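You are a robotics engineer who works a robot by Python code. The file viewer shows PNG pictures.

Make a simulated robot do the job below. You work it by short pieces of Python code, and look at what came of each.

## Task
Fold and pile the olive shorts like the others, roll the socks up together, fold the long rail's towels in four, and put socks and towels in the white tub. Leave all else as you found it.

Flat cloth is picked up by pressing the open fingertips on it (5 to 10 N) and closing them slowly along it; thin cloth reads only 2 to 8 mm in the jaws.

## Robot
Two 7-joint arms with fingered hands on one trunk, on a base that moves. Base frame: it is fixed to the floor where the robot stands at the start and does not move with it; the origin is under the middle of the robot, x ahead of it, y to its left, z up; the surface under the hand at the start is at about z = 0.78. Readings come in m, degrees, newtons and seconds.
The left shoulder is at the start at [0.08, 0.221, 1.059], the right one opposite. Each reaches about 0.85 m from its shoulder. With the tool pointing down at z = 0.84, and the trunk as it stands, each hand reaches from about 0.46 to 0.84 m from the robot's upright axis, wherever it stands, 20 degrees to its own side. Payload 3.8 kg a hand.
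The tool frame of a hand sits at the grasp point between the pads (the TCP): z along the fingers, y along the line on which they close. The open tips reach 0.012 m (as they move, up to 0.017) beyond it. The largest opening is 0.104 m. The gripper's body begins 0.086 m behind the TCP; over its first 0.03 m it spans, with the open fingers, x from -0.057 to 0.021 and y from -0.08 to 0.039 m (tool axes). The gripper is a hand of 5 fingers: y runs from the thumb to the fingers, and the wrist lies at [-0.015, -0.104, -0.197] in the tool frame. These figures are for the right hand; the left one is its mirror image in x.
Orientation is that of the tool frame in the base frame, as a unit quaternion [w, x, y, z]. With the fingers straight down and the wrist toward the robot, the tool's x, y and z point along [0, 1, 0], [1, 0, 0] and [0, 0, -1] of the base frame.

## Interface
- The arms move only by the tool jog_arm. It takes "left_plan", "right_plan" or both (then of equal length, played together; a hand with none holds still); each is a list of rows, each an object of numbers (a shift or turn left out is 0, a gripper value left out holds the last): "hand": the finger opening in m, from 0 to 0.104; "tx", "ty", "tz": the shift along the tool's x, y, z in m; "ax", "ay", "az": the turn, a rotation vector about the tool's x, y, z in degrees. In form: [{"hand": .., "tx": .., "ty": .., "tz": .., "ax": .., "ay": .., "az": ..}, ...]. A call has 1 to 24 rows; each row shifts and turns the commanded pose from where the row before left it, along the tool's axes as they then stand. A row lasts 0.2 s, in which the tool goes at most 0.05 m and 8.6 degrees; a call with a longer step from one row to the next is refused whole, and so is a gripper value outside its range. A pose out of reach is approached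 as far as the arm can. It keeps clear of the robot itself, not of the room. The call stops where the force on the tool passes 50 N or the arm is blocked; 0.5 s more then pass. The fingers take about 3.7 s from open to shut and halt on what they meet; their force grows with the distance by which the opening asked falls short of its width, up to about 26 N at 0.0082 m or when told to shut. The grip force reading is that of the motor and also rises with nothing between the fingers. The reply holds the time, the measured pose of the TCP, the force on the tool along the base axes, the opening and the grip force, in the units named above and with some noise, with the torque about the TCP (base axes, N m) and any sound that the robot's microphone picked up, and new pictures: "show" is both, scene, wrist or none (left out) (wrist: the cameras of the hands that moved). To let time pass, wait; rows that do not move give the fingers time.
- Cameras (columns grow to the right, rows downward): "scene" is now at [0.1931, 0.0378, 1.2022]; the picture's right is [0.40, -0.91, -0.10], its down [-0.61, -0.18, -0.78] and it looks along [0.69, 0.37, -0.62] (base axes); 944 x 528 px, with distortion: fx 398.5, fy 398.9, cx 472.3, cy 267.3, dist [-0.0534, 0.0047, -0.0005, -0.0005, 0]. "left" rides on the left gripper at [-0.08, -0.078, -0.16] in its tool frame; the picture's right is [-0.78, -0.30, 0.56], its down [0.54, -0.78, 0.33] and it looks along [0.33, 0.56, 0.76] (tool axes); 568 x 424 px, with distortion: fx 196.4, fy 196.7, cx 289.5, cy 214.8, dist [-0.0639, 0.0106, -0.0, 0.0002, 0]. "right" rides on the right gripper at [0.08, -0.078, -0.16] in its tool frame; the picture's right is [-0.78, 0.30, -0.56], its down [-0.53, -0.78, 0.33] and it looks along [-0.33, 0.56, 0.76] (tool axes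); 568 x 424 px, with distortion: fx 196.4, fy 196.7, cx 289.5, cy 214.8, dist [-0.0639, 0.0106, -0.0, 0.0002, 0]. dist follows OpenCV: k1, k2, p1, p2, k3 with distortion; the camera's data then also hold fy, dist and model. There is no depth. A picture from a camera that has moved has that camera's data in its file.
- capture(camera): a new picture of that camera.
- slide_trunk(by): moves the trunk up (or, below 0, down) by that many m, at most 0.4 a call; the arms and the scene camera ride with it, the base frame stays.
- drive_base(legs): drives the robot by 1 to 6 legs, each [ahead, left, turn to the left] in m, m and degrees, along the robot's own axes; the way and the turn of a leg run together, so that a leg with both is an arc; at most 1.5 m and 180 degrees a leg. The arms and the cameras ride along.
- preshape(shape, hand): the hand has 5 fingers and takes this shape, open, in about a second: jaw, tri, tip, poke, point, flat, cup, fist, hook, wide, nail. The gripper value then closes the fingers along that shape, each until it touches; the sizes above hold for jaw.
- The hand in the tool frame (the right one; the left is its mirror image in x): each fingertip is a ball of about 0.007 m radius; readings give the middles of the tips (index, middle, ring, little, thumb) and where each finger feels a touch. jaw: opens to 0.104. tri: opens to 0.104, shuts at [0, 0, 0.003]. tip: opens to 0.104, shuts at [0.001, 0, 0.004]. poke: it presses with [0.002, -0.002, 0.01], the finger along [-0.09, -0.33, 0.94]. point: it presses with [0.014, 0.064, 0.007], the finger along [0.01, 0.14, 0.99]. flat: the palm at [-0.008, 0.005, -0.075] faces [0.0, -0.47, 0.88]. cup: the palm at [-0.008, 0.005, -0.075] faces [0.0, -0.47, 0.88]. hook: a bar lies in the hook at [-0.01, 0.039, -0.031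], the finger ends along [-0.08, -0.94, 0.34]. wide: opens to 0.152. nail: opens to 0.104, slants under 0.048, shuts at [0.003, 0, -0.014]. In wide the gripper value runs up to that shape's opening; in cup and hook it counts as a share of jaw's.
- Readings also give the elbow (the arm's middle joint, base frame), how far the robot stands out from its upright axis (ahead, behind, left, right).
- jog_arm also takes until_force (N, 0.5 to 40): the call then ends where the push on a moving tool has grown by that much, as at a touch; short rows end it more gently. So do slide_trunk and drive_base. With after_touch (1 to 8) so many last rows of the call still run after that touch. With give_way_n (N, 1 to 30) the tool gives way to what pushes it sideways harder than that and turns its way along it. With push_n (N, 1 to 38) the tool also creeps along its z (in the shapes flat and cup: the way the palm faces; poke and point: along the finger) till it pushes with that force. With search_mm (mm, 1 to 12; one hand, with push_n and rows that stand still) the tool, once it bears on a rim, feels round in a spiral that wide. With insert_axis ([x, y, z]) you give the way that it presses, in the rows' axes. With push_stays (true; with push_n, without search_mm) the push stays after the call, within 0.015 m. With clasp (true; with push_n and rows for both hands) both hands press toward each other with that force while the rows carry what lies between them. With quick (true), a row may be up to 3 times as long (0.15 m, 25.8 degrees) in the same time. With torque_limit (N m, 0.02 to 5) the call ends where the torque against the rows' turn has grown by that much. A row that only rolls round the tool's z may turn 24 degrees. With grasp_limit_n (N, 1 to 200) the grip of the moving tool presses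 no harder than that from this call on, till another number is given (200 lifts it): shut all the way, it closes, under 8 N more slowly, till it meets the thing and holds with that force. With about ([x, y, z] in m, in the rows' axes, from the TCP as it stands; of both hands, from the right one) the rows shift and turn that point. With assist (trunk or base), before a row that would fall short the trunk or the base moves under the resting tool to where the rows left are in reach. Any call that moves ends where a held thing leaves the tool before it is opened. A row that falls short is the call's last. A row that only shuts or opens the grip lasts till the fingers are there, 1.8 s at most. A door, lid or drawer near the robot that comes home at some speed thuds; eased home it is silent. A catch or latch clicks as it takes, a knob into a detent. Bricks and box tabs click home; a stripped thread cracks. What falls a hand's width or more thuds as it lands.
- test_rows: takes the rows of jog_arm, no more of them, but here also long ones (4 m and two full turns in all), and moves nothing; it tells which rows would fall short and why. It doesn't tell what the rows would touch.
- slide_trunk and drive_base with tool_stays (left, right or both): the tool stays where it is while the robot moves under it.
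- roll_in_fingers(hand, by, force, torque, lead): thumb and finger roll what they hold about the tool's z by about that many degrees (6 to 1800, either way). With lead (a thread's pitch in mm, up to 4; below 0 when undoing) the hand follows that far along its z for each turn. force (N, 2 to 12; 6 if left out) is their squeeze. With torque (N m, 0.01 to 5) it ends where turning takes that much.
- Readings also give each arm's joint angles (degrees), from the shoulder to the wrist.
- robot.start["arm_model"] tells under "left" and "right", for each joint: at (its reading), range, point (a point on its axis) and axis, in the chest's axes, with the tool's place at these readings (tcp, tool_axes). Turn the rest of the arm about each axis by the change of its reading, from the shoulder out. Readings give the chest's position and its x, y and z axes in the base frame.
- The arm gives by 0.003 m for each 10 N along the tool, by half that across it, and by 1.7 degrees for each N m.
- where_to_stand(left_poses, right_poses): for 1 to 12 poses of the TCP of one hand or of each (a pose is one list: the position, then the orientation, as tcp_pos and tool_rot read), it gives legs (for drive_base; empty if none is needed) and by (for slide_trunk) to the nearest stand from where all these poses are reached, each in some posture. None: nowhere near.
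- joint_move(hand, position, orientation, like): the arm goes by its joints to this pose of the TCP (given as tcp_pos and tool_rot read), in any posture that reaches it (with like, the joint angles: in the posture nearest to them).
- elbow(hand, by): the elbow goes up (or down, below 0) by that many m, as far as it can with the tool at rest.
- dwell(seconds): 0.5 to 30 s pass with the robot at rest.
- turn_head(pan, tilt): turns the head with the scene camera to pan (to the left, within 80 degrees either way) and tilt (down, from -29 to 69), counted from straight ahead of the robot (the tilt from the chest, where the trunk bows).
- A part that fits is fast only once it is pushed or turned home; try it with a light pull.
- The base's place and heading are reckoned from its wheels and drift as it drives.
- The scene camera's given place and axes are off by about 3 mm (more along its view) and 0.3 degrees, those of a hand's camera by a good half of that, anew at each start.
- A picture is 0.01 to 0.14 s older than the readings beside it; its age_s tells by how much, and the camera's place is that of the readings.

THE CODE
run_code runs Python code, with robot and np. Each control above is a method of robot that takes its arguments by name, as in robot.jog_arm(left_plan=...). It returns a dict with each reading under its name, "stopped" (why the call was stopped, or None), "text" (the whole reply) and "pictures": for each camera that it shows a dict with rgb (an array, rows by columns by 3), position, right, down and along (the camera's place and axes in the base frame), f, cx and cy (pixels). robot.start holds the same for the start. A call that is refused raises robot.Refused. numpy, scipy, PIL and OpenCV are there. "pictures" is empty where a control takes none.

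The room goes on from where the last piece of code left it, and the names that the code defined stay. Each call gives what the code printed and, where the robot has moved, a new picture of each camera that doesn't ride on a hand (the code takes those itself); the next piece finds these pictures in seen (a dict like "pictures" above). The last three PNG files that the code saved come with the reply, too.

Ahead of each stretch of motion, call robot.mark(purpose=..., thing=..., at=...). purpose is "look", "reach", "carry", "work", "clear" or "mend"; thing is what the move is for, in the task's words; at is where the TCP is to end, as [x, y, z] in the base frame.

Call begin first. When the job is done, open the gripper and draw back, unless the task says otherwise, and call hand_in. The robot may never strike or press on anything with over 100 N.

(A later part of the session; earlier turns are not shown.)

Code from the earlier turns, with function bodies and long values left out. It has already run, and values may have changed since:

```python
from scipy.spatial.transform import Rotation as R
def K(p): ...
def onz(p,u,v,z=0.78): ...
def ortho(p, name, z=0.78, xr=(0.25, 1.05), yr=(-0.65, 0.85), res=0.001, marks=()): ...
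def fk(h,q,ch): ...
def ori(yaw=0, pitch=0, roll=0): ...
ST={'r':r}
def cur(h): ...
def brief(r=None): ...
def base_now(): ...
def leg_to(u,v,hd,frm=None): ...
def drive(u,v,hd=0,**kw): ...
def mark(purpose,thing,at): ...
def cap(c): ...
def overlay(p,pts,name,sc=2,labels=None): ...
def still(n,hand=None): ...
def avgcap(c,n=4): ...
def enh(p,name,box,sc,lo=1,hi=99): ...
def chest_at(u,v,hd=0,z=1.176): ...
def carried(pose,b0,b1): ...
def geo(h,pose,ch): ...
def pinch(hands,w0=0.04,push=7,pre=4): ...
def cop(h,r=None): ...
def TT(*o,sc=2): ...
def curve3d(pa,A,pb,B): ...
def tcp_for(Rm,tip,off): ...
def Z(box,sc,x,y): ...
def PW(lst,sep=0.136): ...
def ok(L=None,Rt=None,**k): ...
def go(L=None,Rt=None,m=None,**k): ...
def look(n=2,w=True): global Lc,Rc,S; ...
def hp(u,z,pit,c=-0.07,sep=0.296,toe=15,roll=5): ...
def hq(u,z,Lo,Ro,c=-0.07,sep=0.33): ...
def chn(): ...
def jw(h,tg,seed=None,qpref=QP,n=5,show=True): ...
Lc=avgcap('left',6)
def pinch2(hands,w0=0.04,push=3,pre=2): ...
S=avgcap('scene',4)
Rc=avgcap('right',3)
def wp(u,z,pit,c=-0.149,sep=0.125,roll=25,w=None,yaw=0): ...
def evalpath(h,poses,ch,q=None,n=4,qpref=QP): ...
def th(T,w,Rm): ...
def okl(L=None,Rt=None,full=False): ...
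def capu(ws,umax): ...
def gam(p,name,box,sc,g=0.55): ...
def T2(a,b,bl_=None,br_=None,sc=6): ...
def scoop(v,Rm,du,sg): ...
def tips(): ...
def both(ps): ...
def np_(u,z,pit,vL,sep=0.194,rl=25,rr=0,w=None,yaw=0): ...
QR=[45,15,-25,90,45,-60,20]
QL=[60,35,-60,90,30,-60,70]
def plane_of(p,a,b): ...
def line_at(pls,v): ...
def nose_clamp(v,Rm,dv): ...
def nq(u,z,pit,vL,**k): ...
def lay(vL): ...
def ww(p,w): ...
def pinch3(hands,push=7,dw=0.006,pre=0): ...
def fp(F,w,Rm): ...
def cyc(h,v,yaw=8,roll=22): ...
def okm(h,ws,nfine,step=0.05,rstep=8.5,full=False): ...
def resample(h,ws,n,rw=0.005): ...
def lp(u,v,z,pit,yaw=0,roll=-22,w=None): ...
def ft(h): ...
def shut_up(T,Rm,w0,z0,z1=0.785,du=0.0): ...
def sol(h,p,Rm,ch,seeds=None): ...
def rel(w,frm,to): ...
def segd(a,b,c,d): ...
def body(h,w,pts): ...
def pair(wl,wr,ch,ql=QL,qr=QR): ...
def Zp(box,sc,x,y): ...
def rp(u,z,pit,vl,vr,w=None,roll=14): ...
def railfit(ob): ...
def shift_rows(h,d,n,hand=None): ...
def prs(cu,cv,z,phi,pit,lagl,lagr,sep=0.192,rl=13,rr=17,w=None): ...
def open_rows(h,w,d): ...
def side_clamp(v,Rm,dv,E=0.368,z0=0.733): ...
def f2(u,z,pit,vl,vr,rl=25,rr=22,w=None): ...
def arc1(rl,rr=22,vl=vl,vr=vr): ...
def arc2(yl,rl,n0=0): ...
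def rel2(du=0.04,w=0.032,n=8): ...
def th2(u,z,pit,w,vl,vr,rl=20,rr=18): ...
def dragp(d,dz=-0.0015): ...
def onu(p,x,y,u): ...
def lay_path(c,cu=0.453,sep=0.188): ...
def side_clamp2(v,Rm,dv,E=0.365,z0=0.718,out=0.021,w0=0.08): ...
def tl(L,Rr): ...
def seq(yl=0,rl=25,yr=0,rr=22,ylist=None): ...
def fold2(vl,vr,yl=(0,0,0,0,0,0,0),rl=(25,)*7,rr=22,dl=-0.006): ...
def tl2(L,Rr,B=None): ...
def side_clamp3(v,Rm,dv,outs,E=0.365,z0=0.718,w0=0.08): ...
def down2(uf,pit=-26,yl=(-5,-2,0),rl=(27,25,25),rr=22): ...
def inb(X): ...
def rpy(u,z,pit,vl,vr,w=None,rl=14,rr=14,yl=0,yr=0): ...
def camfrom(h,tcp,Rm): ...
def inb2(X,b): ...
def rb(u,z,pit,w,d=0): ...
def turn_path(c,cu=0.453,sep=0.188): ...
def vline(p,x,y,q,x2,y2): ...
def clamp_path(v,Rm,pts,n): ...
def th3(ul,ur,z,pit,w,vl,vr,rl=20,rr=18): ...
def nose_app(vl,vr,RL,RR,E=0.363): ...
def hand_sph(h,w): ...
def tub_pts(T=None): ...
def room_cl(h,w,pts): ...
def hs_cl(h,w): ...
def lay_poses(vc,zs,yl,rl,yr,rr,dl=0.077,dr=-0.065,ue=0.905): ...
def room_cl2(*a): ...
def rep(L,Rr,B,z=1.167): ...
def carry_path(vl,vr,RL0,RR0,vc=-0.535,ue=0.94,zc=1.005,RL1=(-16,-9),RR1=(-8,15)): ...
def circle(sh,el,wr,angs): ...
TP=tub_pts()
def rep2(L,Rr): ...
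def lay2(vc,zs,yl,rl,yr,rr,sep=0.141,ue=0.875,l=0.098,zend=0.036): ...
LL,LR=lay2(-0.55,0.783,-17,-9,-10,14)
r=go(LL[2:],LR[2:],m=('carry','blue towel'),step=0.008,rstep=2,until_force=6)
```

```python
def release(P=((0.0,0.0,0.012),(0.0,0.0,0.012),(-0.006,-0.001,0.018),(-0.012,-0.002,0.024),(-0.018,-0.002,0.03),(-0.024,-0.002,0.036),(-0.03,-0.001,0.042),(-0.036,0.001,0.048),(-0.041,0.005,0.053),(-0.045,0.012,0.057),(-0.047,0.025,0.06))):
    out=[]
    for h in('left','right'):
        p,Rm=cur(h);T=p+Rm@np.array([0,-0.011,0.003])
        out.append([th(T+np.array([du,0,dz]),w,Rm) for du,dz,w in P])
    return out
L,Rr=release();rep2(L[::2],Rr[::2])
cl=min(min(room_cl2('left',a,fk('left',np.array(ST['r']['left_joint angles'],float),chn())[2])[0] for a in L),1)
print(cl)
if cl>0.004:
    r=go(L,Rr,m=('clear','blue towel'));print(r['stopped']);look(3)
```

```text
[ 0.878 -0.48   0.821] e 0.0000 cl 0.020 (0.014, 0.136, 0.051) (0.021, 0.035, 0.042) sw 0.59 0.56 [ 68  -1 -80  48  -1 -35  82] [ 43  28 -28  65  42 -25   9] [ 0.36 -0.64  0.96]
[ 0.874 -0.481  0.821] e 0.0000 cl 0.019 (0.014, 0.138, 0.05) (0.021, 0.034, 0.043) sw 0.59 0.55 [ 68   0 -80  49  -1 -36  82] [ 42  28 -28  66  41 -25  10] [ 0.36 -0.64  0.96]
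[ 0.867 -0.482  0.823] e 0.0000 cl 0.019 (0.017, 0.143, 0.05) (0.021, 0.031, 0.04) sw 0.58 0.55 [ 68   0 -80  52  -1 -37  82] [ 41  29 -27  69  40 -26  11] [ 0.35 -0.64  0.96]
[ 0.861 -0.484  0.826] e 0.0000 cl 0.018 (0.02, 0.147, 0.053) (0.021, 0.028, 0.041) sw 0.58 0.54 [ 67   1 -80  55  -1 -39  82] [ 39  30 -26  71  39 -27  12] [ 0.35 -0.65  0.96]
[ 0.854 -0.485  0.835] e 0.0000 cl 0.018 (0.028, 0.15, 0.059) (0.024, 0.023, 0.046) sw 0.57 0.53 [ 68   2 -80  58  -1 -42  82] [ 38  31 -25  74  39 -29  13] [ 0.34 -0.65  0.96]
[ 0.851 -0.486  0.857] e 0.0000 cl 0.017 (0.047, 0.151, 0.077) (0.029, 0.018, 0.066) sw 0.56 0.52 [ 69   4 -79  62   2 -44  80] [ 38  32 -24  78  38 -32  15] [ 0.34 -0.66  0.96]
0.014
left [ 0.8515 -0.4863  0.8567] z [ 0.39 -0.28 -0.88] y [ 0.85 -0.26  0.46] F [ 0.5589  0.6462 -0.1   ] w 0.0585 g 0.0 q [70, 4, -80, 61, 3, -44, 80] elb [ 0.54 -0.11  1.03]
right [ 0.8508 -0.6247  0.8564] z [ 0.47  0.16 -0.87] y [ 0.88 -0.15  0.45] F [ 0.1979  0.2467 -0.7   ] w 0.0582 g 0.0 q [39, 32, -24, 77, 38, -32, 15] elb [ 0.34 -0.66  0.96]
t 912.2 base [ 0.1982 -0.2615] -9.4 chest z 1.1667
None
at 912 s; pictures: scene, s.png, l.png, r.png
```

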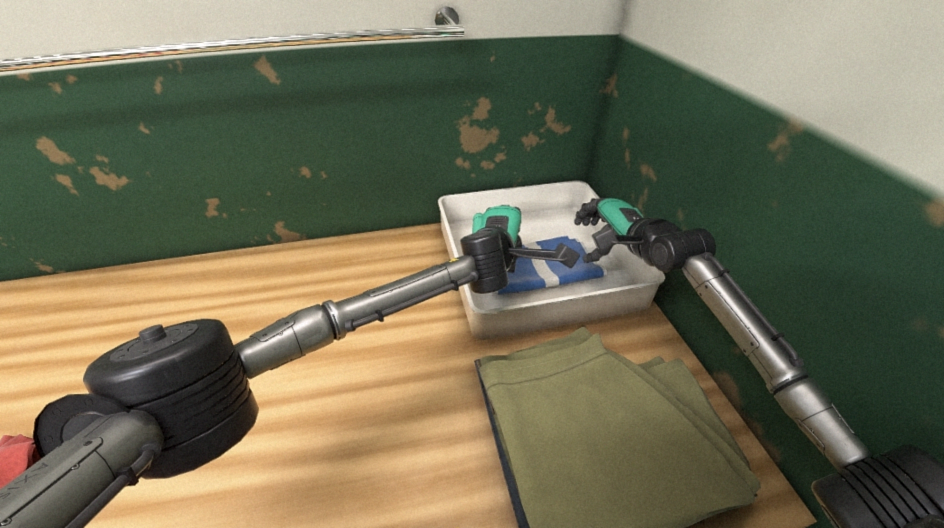

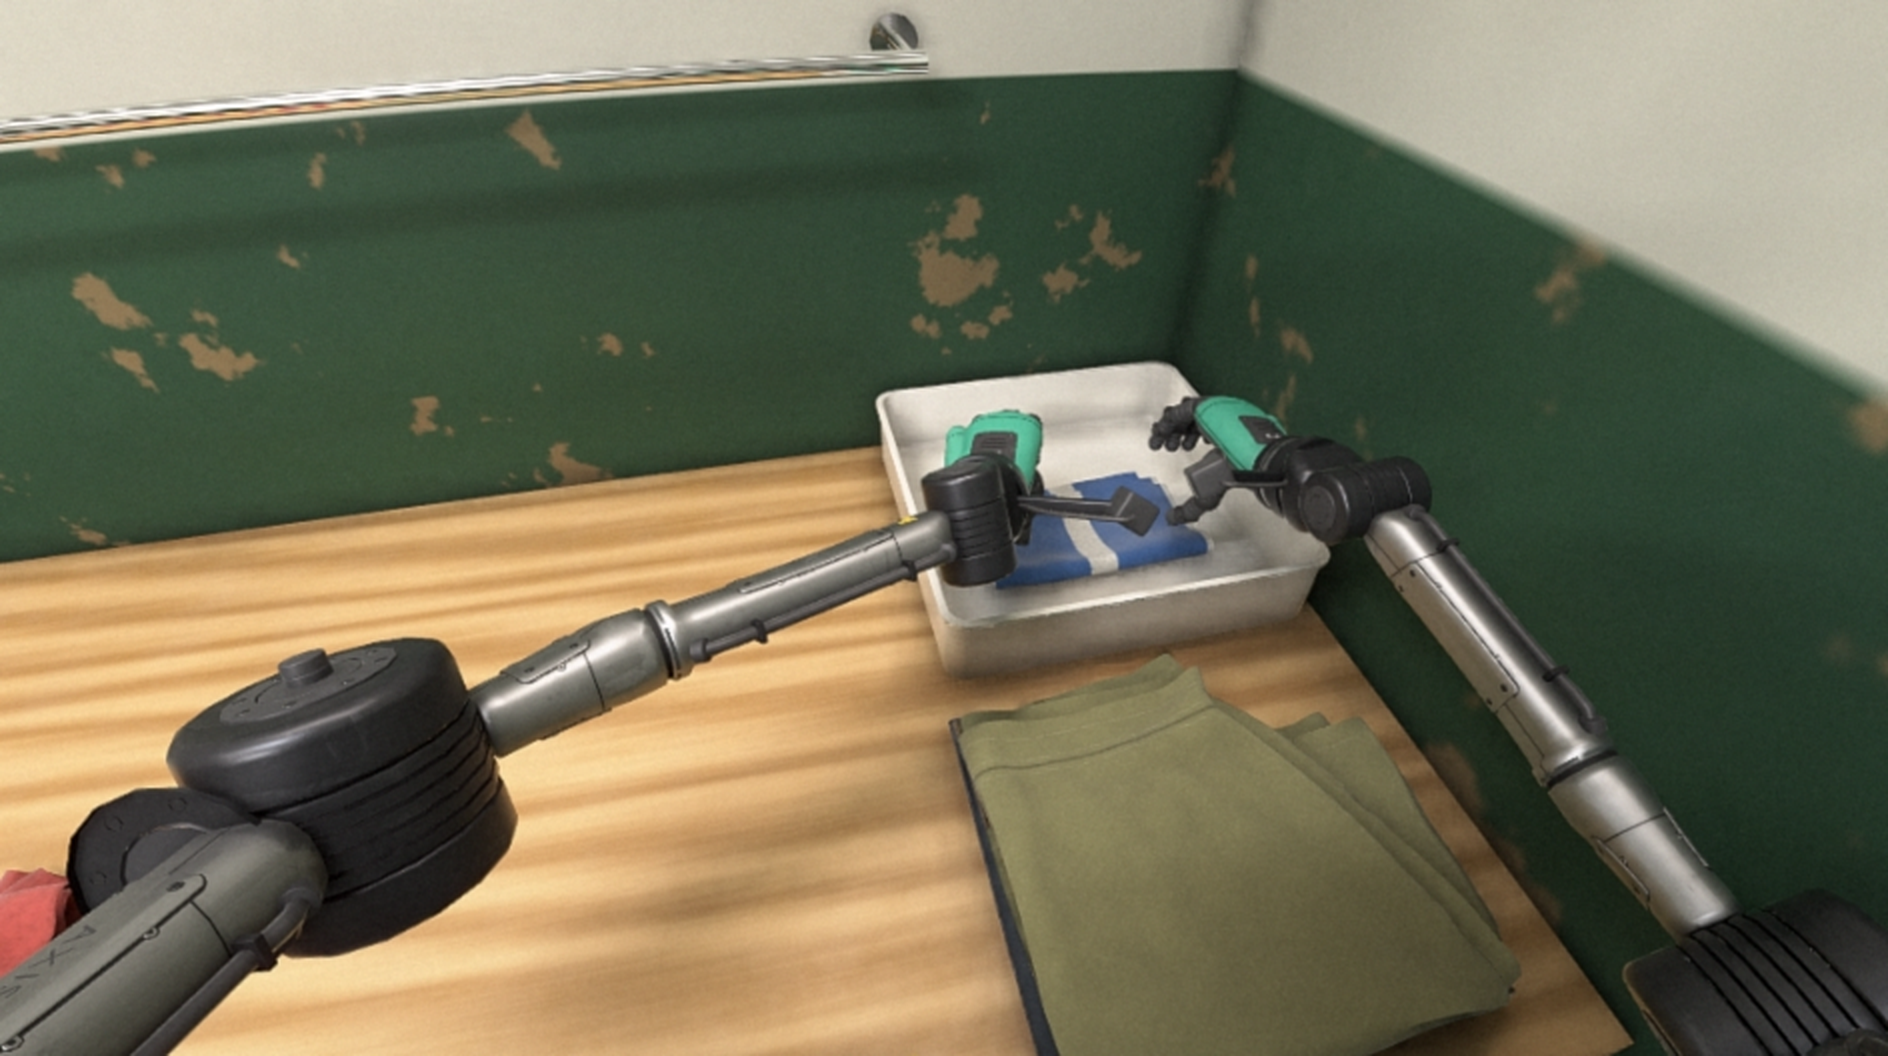

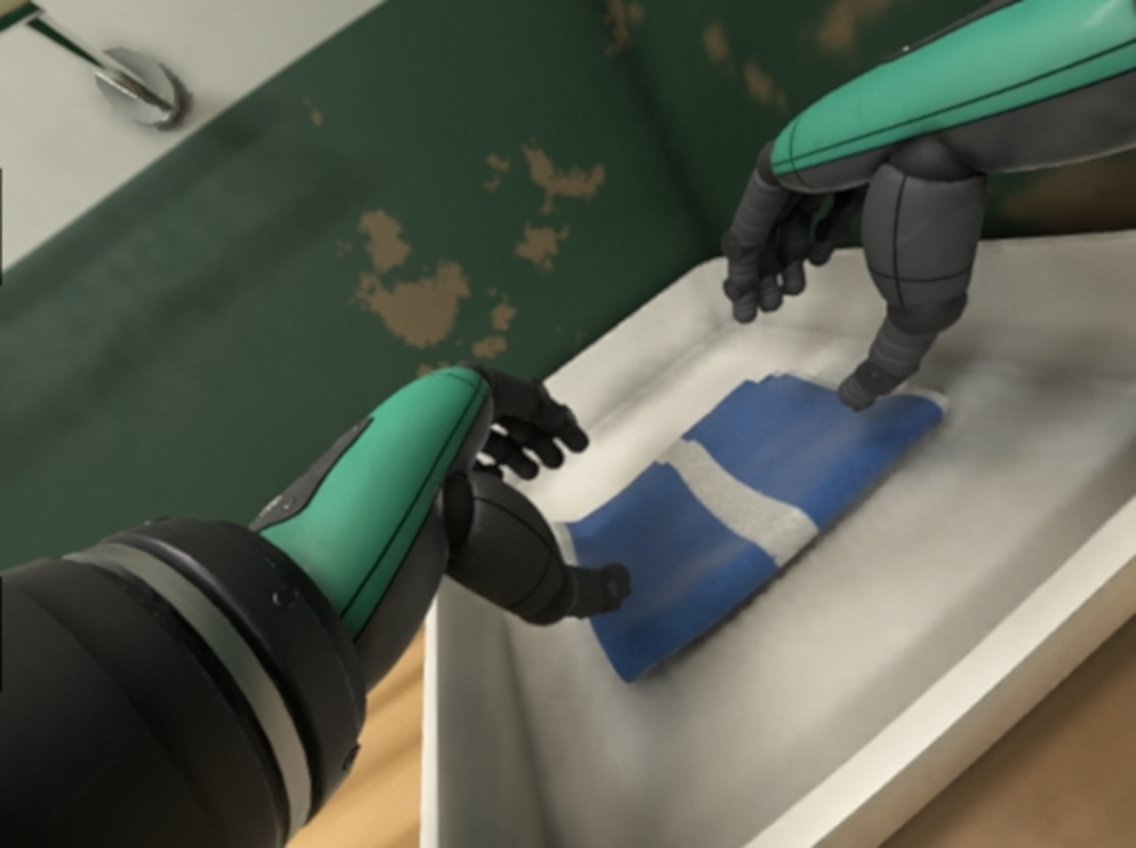

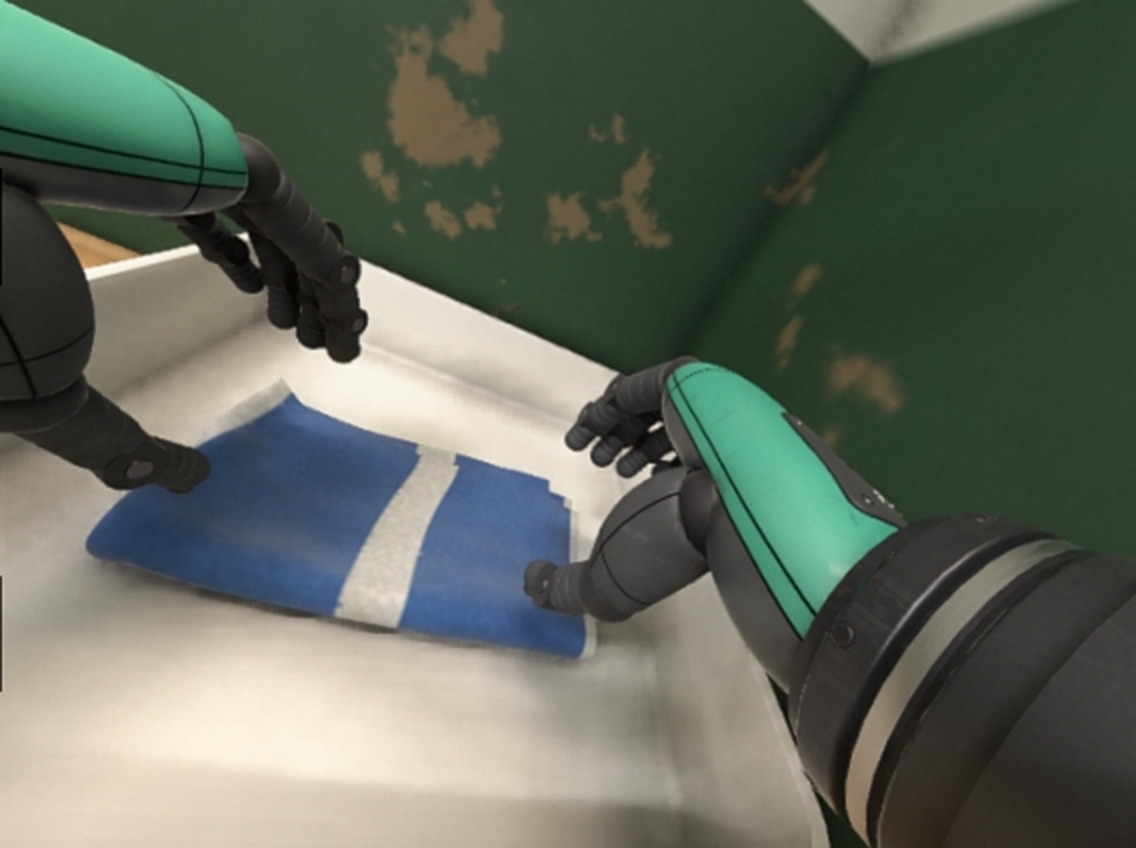

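```python
TT((Lc,628,682),(Rc,88,550));TT((Lc,946,408),(Rc,593,652));TT((Lc,818,530),(Rc,398,626));TT((Lc,795,522),(Rc,385,590));TT((Lc,690,440),(Rc,457,455));TT((Lc,655,462),(Rc,418,446));TT((Lc,560,524),(Rc,285,382))
def clamp_full(vl,vr,RL,RR):
    a=[(0.30,0.80,60,0.076),(0.303,0.75,66,0.076),(0.351,0.741,66,0.076),(0.355,0.781,66,0.0),(0.36,0.86,62,0.0)]
    return [th((u,vl,z),w,ori(RL[0],p,RL[1])) for u,z,p,w in a],[th((u,vr,z),w,ori(RR[0],p,RR[1])) for u,z,p,w in a]
for B in[(-0.11,0.195,-15),(-0.11,0.13,-8),(-0.12,0.08,-2),(-0.11,0.10,-9.4)]:
    L,Rr=clamp_full(0.152,0.011,(-6,-18),(0,18));ch=chest_at(*B,1.167)
    print(B);
    for h,W,qp in(('left',L,QL),('right',Rr,QR)):
        s=rel(cur(h),base_now(),B);s=(s[0]+np.array([0,0,0.1]),s[1])
        x=evalpath(h,[s]+W,ch,q=np.array(ST['r'][h+'_joint angles'],float),qpref=qp);print('  ',x[:4],x[4][3:5])
```

```text
[ 0.8034 -0.4531  0.7985] [[0.5, 0.5], [0.3, -0.8]]
   [ 0.8178 -0.671   0.7843] [[-0.5, -0.2], [0.0, 0.5]]
   [ 0.8067 -0.5676  0.7923] [[0.6, 0.4], [0.1, -0.7]]
   [ 0.8084 -0.5576  0.8102] [[-1.6, -1.2], [-0.5, 2.1]]
   [ 0.9198 -0.5681  0.798 ] [[-1.4, -1.5], [-0.6, 2.1]]
   [ 0.934  -0.5413  0.7866] [[0.2, 0.2], [0.1, -0.3]]
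   [ 0.9202 -0.4586  0.808 ] [[-0.9, -1.0], [-0.4, 1.4]]
(-0.11, 0.195, -15)
   (np.float64(0.0), 26, -46, np.float64(0.32)) [[43, 38, -100, 96, -76, -84, 133], [44, 39, -103, 99, -76, -86, 131]]
   (np.float64(0.0), 29, 32, np.float64(-0.22)) [[4, 24, -33, 88, 21, 32, 6], [2, 26, -33, 91, 22, 31, 5]]
(-0.11, 0.13, -8)
   (np.float64(0.0), 25, -46, np.float64(0.3)) [[43, 43, -100, 97, -82, -78, 139], [45, 44, -104, 100, -80, -80, 137]]
   (np.float64(0.0), 25, 30, np.float64(-0.27)) [[-5, 16, -26, 93, 17, 30, 0], [-7, 18, -27, 95, 20, 30, -3]]
(-0.12, 0.08, -2)
   (np.float64(0.0), 26, -46, np.float64(0.29)) [[45, 45, -100, 95, -85, -71, 145], [48, 46, -104, 98, -84, -74, 144]]
   (np.float64(0.0), 24, 30, np.float64(-0.3)) [[-8, 9, -22, 93, 14, 29, -4], [-10, 10, -23, 96, 18, 29, -8]]
(-0.11, 0.1, -9.4)
   (np.float64(0.0), 22, -46, np.float64(0.26)) [[41, 49, -99, 99, -84, -78, 141], [43, 50, -103, 102, -83, -80, 140]]
   (np.float64(0.0), 26, 29, np.float64(-0.3)) [[-4, 12, -29, 91, 15, 29, -3], [-6, 14, -29, 94, 19, 29, -6]]
at 912 s; pictures: none, as the robot has not moved
```

```python
def rise_out(z=0.95,dv=0.045):
    out=[]
    for h,y,rl in(('left',-12,-12),('right',-6,15)):
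        p,Rm=cur(h)
        out.append([(p+np.array([0.005,0.008,0.045]),Rm,0.066),((p[0]+0.012,p[1]+dv,z),ori(y,38,rl),0.076)])
    return out
L,Rr=rise_out();rep2(L,Rr)
r=go(L,Rr,m=('clear','blue towel'),step=0.025)
if r and not r['stopped']:
    mark('reach','grey towel',(0.36,0.15,0.78))
    r=drive(-0.11,0.13,-8);print(r['stopped']);brief();look(4)
```

```text
[ 0.856 -0.478  0.902] e 0.0000 cl 0.017 (0.073, 0.143, 0.107) (0.067, 0.015, 0.078) sw 0.55 0.51 [ 73   7 -79  68   8 -48  76] [ 41  33 -23  82  36 -38  18] [ 0.35 -0.66  0.97]
[ 0.863 -0.441  0.95 ] e 0.0000 cl 0.026 (0.071, 0.143, 0.13) (0.101, 0.02, 0.075) sw 0.51 0.49 [ 71  16 -76  81  -6 -51  86] [ 39  32 -22  88  35 -31  17] [ 0.34 -0.65  0.96]
left [ 0.8632 -0.4412  0.9489] z [ 0.54 -0.33 -0.77] y [ 0.77 -0.17  0.62] F [ 0.6874  0.7053 -0.2   ] w 0.0739 g 0.1 q [71, 16, -76, 80, -6, -50, 86] elb [ 0.54 -0.04  1.04]
right [ 0.8634 -0.5798  0.95  ] z [ 0.62  0.19 -0.76] y [ 0.78 -0.08  0.62] F [ 0.0103  0.3161 -0.9   ] w 0.075 g 0.0 q [40, 31, -22, 87, 34, -30, 17] elb [ 0.34 -0.65  0.96]
t 914.0 base [ 0.1983 -0.2615] -9.4 chest z 1.1667
None
left [ 0.5537 -0.0244  0.9495] z [ 0.55 -0.32 -0.77] y [ 0.77 -0.16  0.62] F [ 0.7915  0.9867 -0.1   ] w 0.0739 g 0.2 q [71, 16, -76, 80, -6, -50, 86] elb [0.23 0.37 1.04]
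right [ 0.5558 -0.163   0.9504] z [ 0.62  0.21 -0.76] y [ 0.78 -0.07  0.62] F [-0.1529  0.1632 -0.9   ] w 0.075 g 0.1 q [40, 31, -22, 87, 34, -30, 17] elb [ 0.03 -0.25  0.96]
t 917.8 base [-0.1165  0.1412] -8.7 chest z 1.1667
at 918 s; pictures: scene, s.png, l.png, r.png
```

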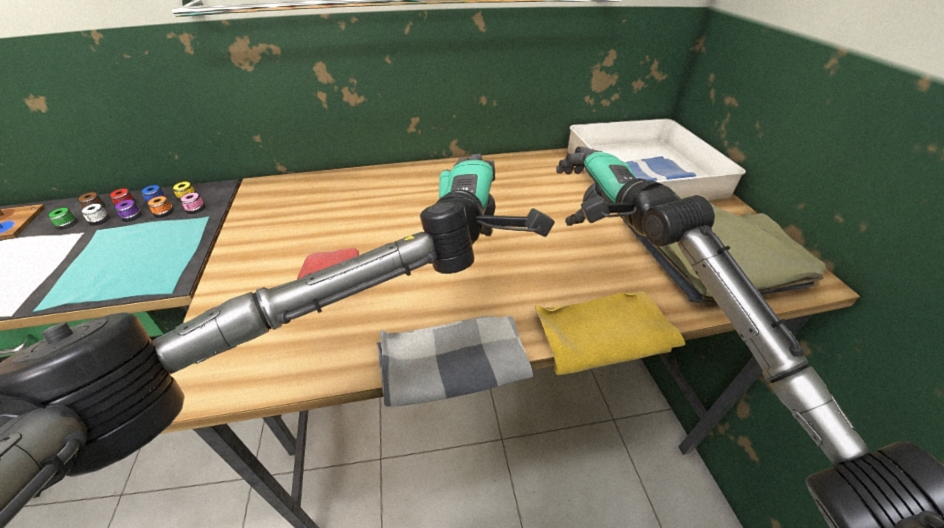

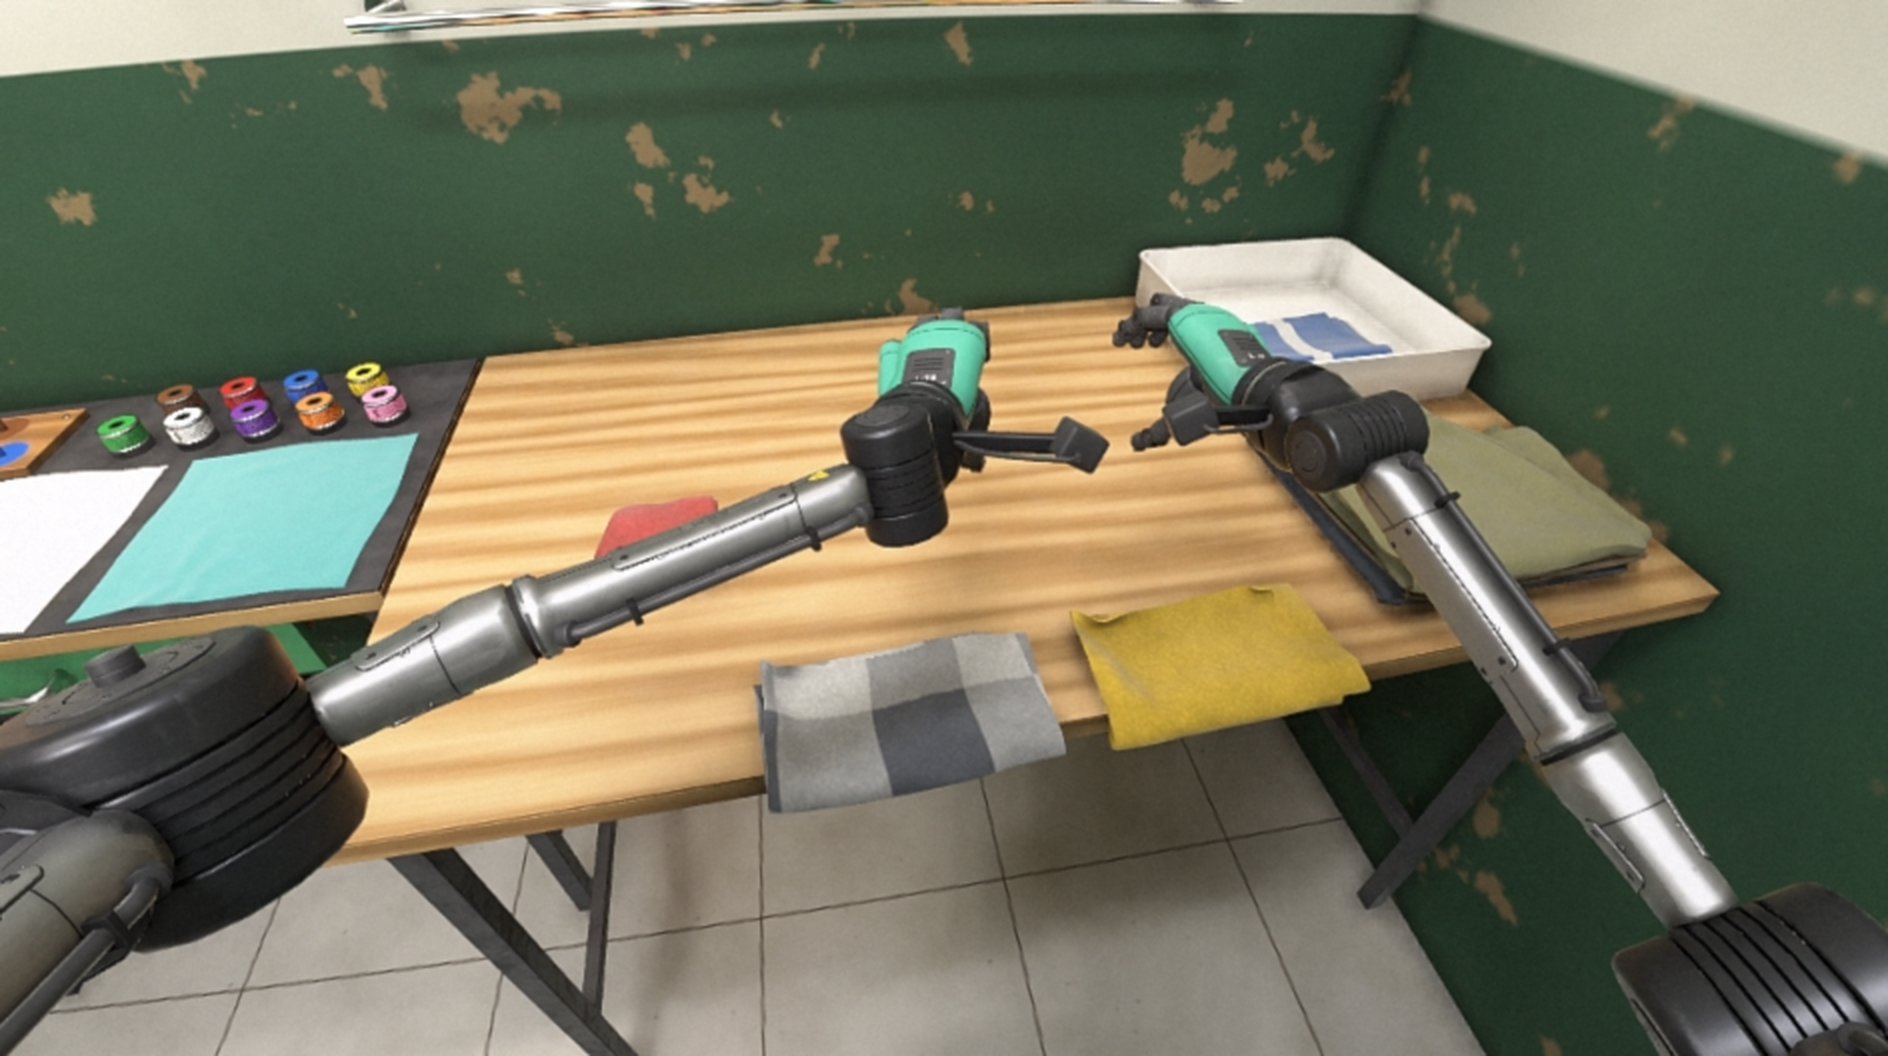

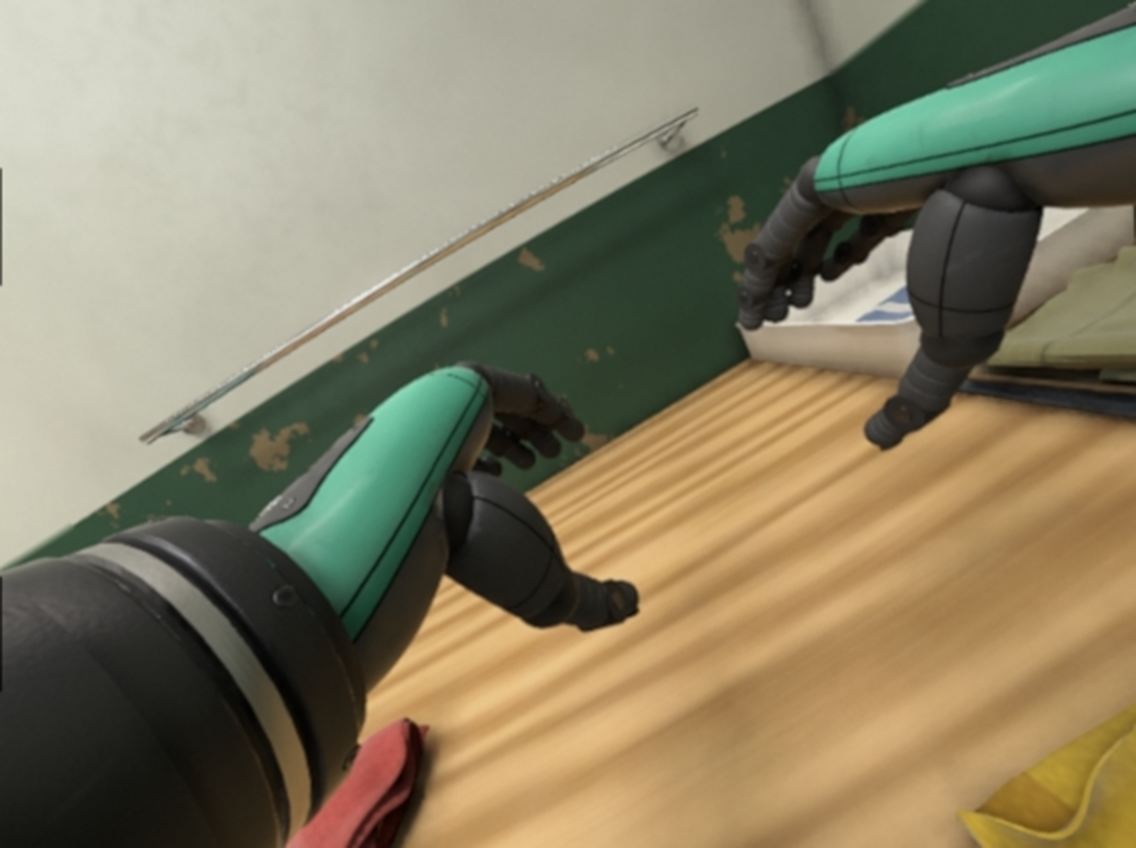

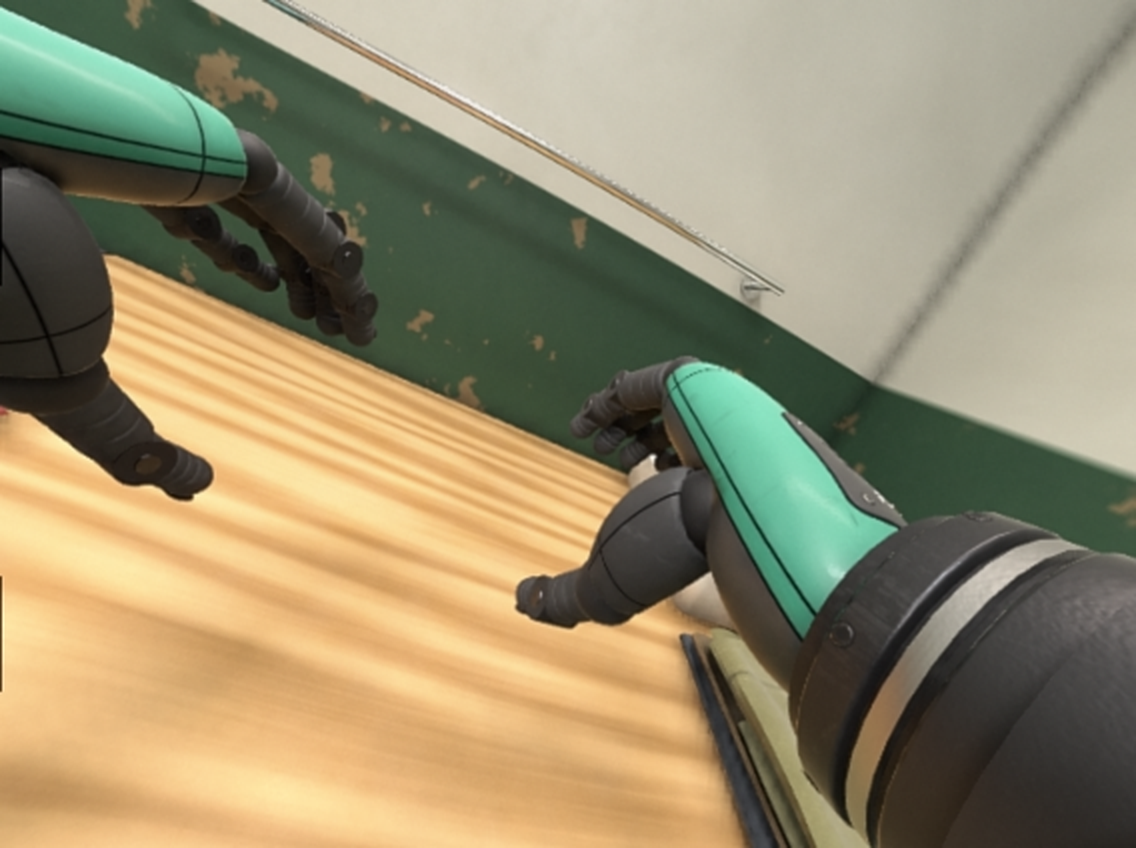

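```python
ortho(S,'o1.png',0.778,(0.28,0.55),(-0.38,0.28),0.0004)
for n,px in [('edge',(400,836)),('edge',(740,778)),('edge',(1085,718)),('edge',(1450,647))]: print(n,onz(S,px[0]/2,px[1]/2,0.778))
for n,px in [('noseL',(772,812)),('noseM',(940,787)),('noseR',(1066,753)),('yl',(1115,750)),('yr',(1370,688))]: print(n,onz(S,px[0]/2,px[1]/2,0.778),onz(S,px[0]/2,px[1]/2,0.788))
```

```text
edge [0.3571 0.4355 0.778 ]
edge [0.3602 0.1968 0.778 ]
edge [ 0.3607 -0.0705  0.778 ]
edge [ 0.3639 -0.4092  0.778 ]
noseL [0.3281 0.1749 0.778 ] [0.3223 0.1738 0.788 ]
noseM [0.3243 0.0534 0.778 ] [0.3186 0.0546 0.788 ]
noseR [ 0.3333 -0.046   0.778 ] [ 0.3274 -0.0429  0.788 ]
yl [ 0.3281 -0.0835  0.778 ] [ 0.3223 -0.0797  0.788 ]
yr [ 0.3395 -0.3125  0.778 ] [ 0.3335 -0.3043  0.788 ]
at 918 s; pictures: o1.png
```

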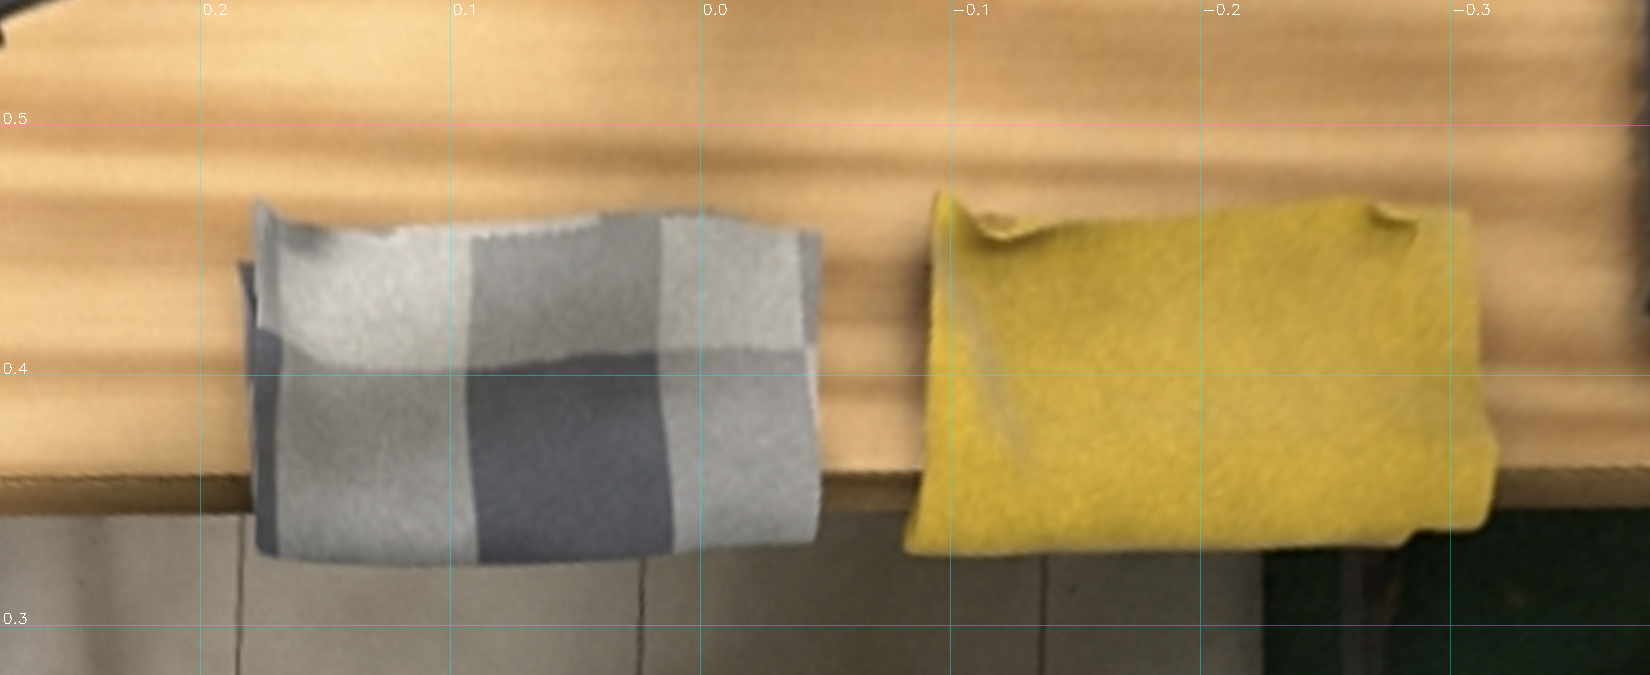

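```python
def app2(vl,vr,E,RL=(-6,-18),RR=(0,18)):
    out=[]
    for h,v,(y,rl) in(('left',vl,RL),('right',vr,RR)):
        p,R0=cur(h);T0=p+R0@np.array([0,-0.046,0.003]);R1=ori(y,66,rl);rv=R.from_matrix(R1@R0.T).as_rotvec();W=[]
        for fu,z,fv,fr in[(0.45,0.895,0.5,0.35),(0.8,0.85,0.85,0.65),(0.97,0.805,0.98,0.85)]:
            W.append(th((T0[0]+(E-0.066-T0[0])*fu,T0[1]+(v-T0[1])*fv,z),0.076,R.from_rotvec(rv*fr).as_matrix()@R0))
        W+=[th((E-0.066,v,0.772),0.076,R1),th((E-0.058,v,0.748),0.076,R1),th((E-0.038,v,0.741),0.076,R1),th((E-0.012,v,0.741),0.076,R1)]
        out.append(W)
    return out
vl,vr,E=0.149,0.006,0.361
L,Rr=app2(vl,vr,E);RmL,RmR=L[-1][1],Rr[-1][1]
t=tl2(L,Rr);print(t);print([round(pair(a,b,chn())[3],3) for a,b in zip(L,Rr)])
if 'every row' in t and 'short' not in t:
    r=go(L,Rr,m=('reach','grey towel'),step=0.03,rstep=6)
    print(r['stopped']);print(ft('left')[[0,4]],ft('right')[[0,4]])
    look(3)
```

```text
every row is in reach
[np.float64(0.04), np.float64(0.05), np.float64(0.056), np.float64(0.06), np.float64(0.06), np.float64(0.06), np.float64(0.06)]
left [0.3642 0.1479 0.7838] z [ 0.83 -0.4  -0.39] y [ 0.41 -0.04  0.91] F [ 0.8018  1.3028 -0.2   ] w 0.0739 g 0.0 q [37, 42, -92, 96, -84, -73, 137] elb [0.1  0.51 0.96]
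right [0.3656 0.0051 0.7842] z [ 0.87  0.31 -0.39] y [ 0.41 -0.    0.91] F [-0.2364  0.5139 -1.3   ] w 0.075 g 0.1 q [-6, 12, -19, 92, 0, 29, 14] elb [-0.15 -0.13  0.88]
t 922.3 base [-0.1164  0.141 ] -8.7 chest z 1.1666
None
[[0.3837 0.1395 0.824 ]
 [0.3482 0.1483 0.7411]] [[0.3854 0.0117 0.824 ]
 [0.3494 0.0057 0.7412]]
at 922 s; pictures: scene, s.png, l.png, r.png
```

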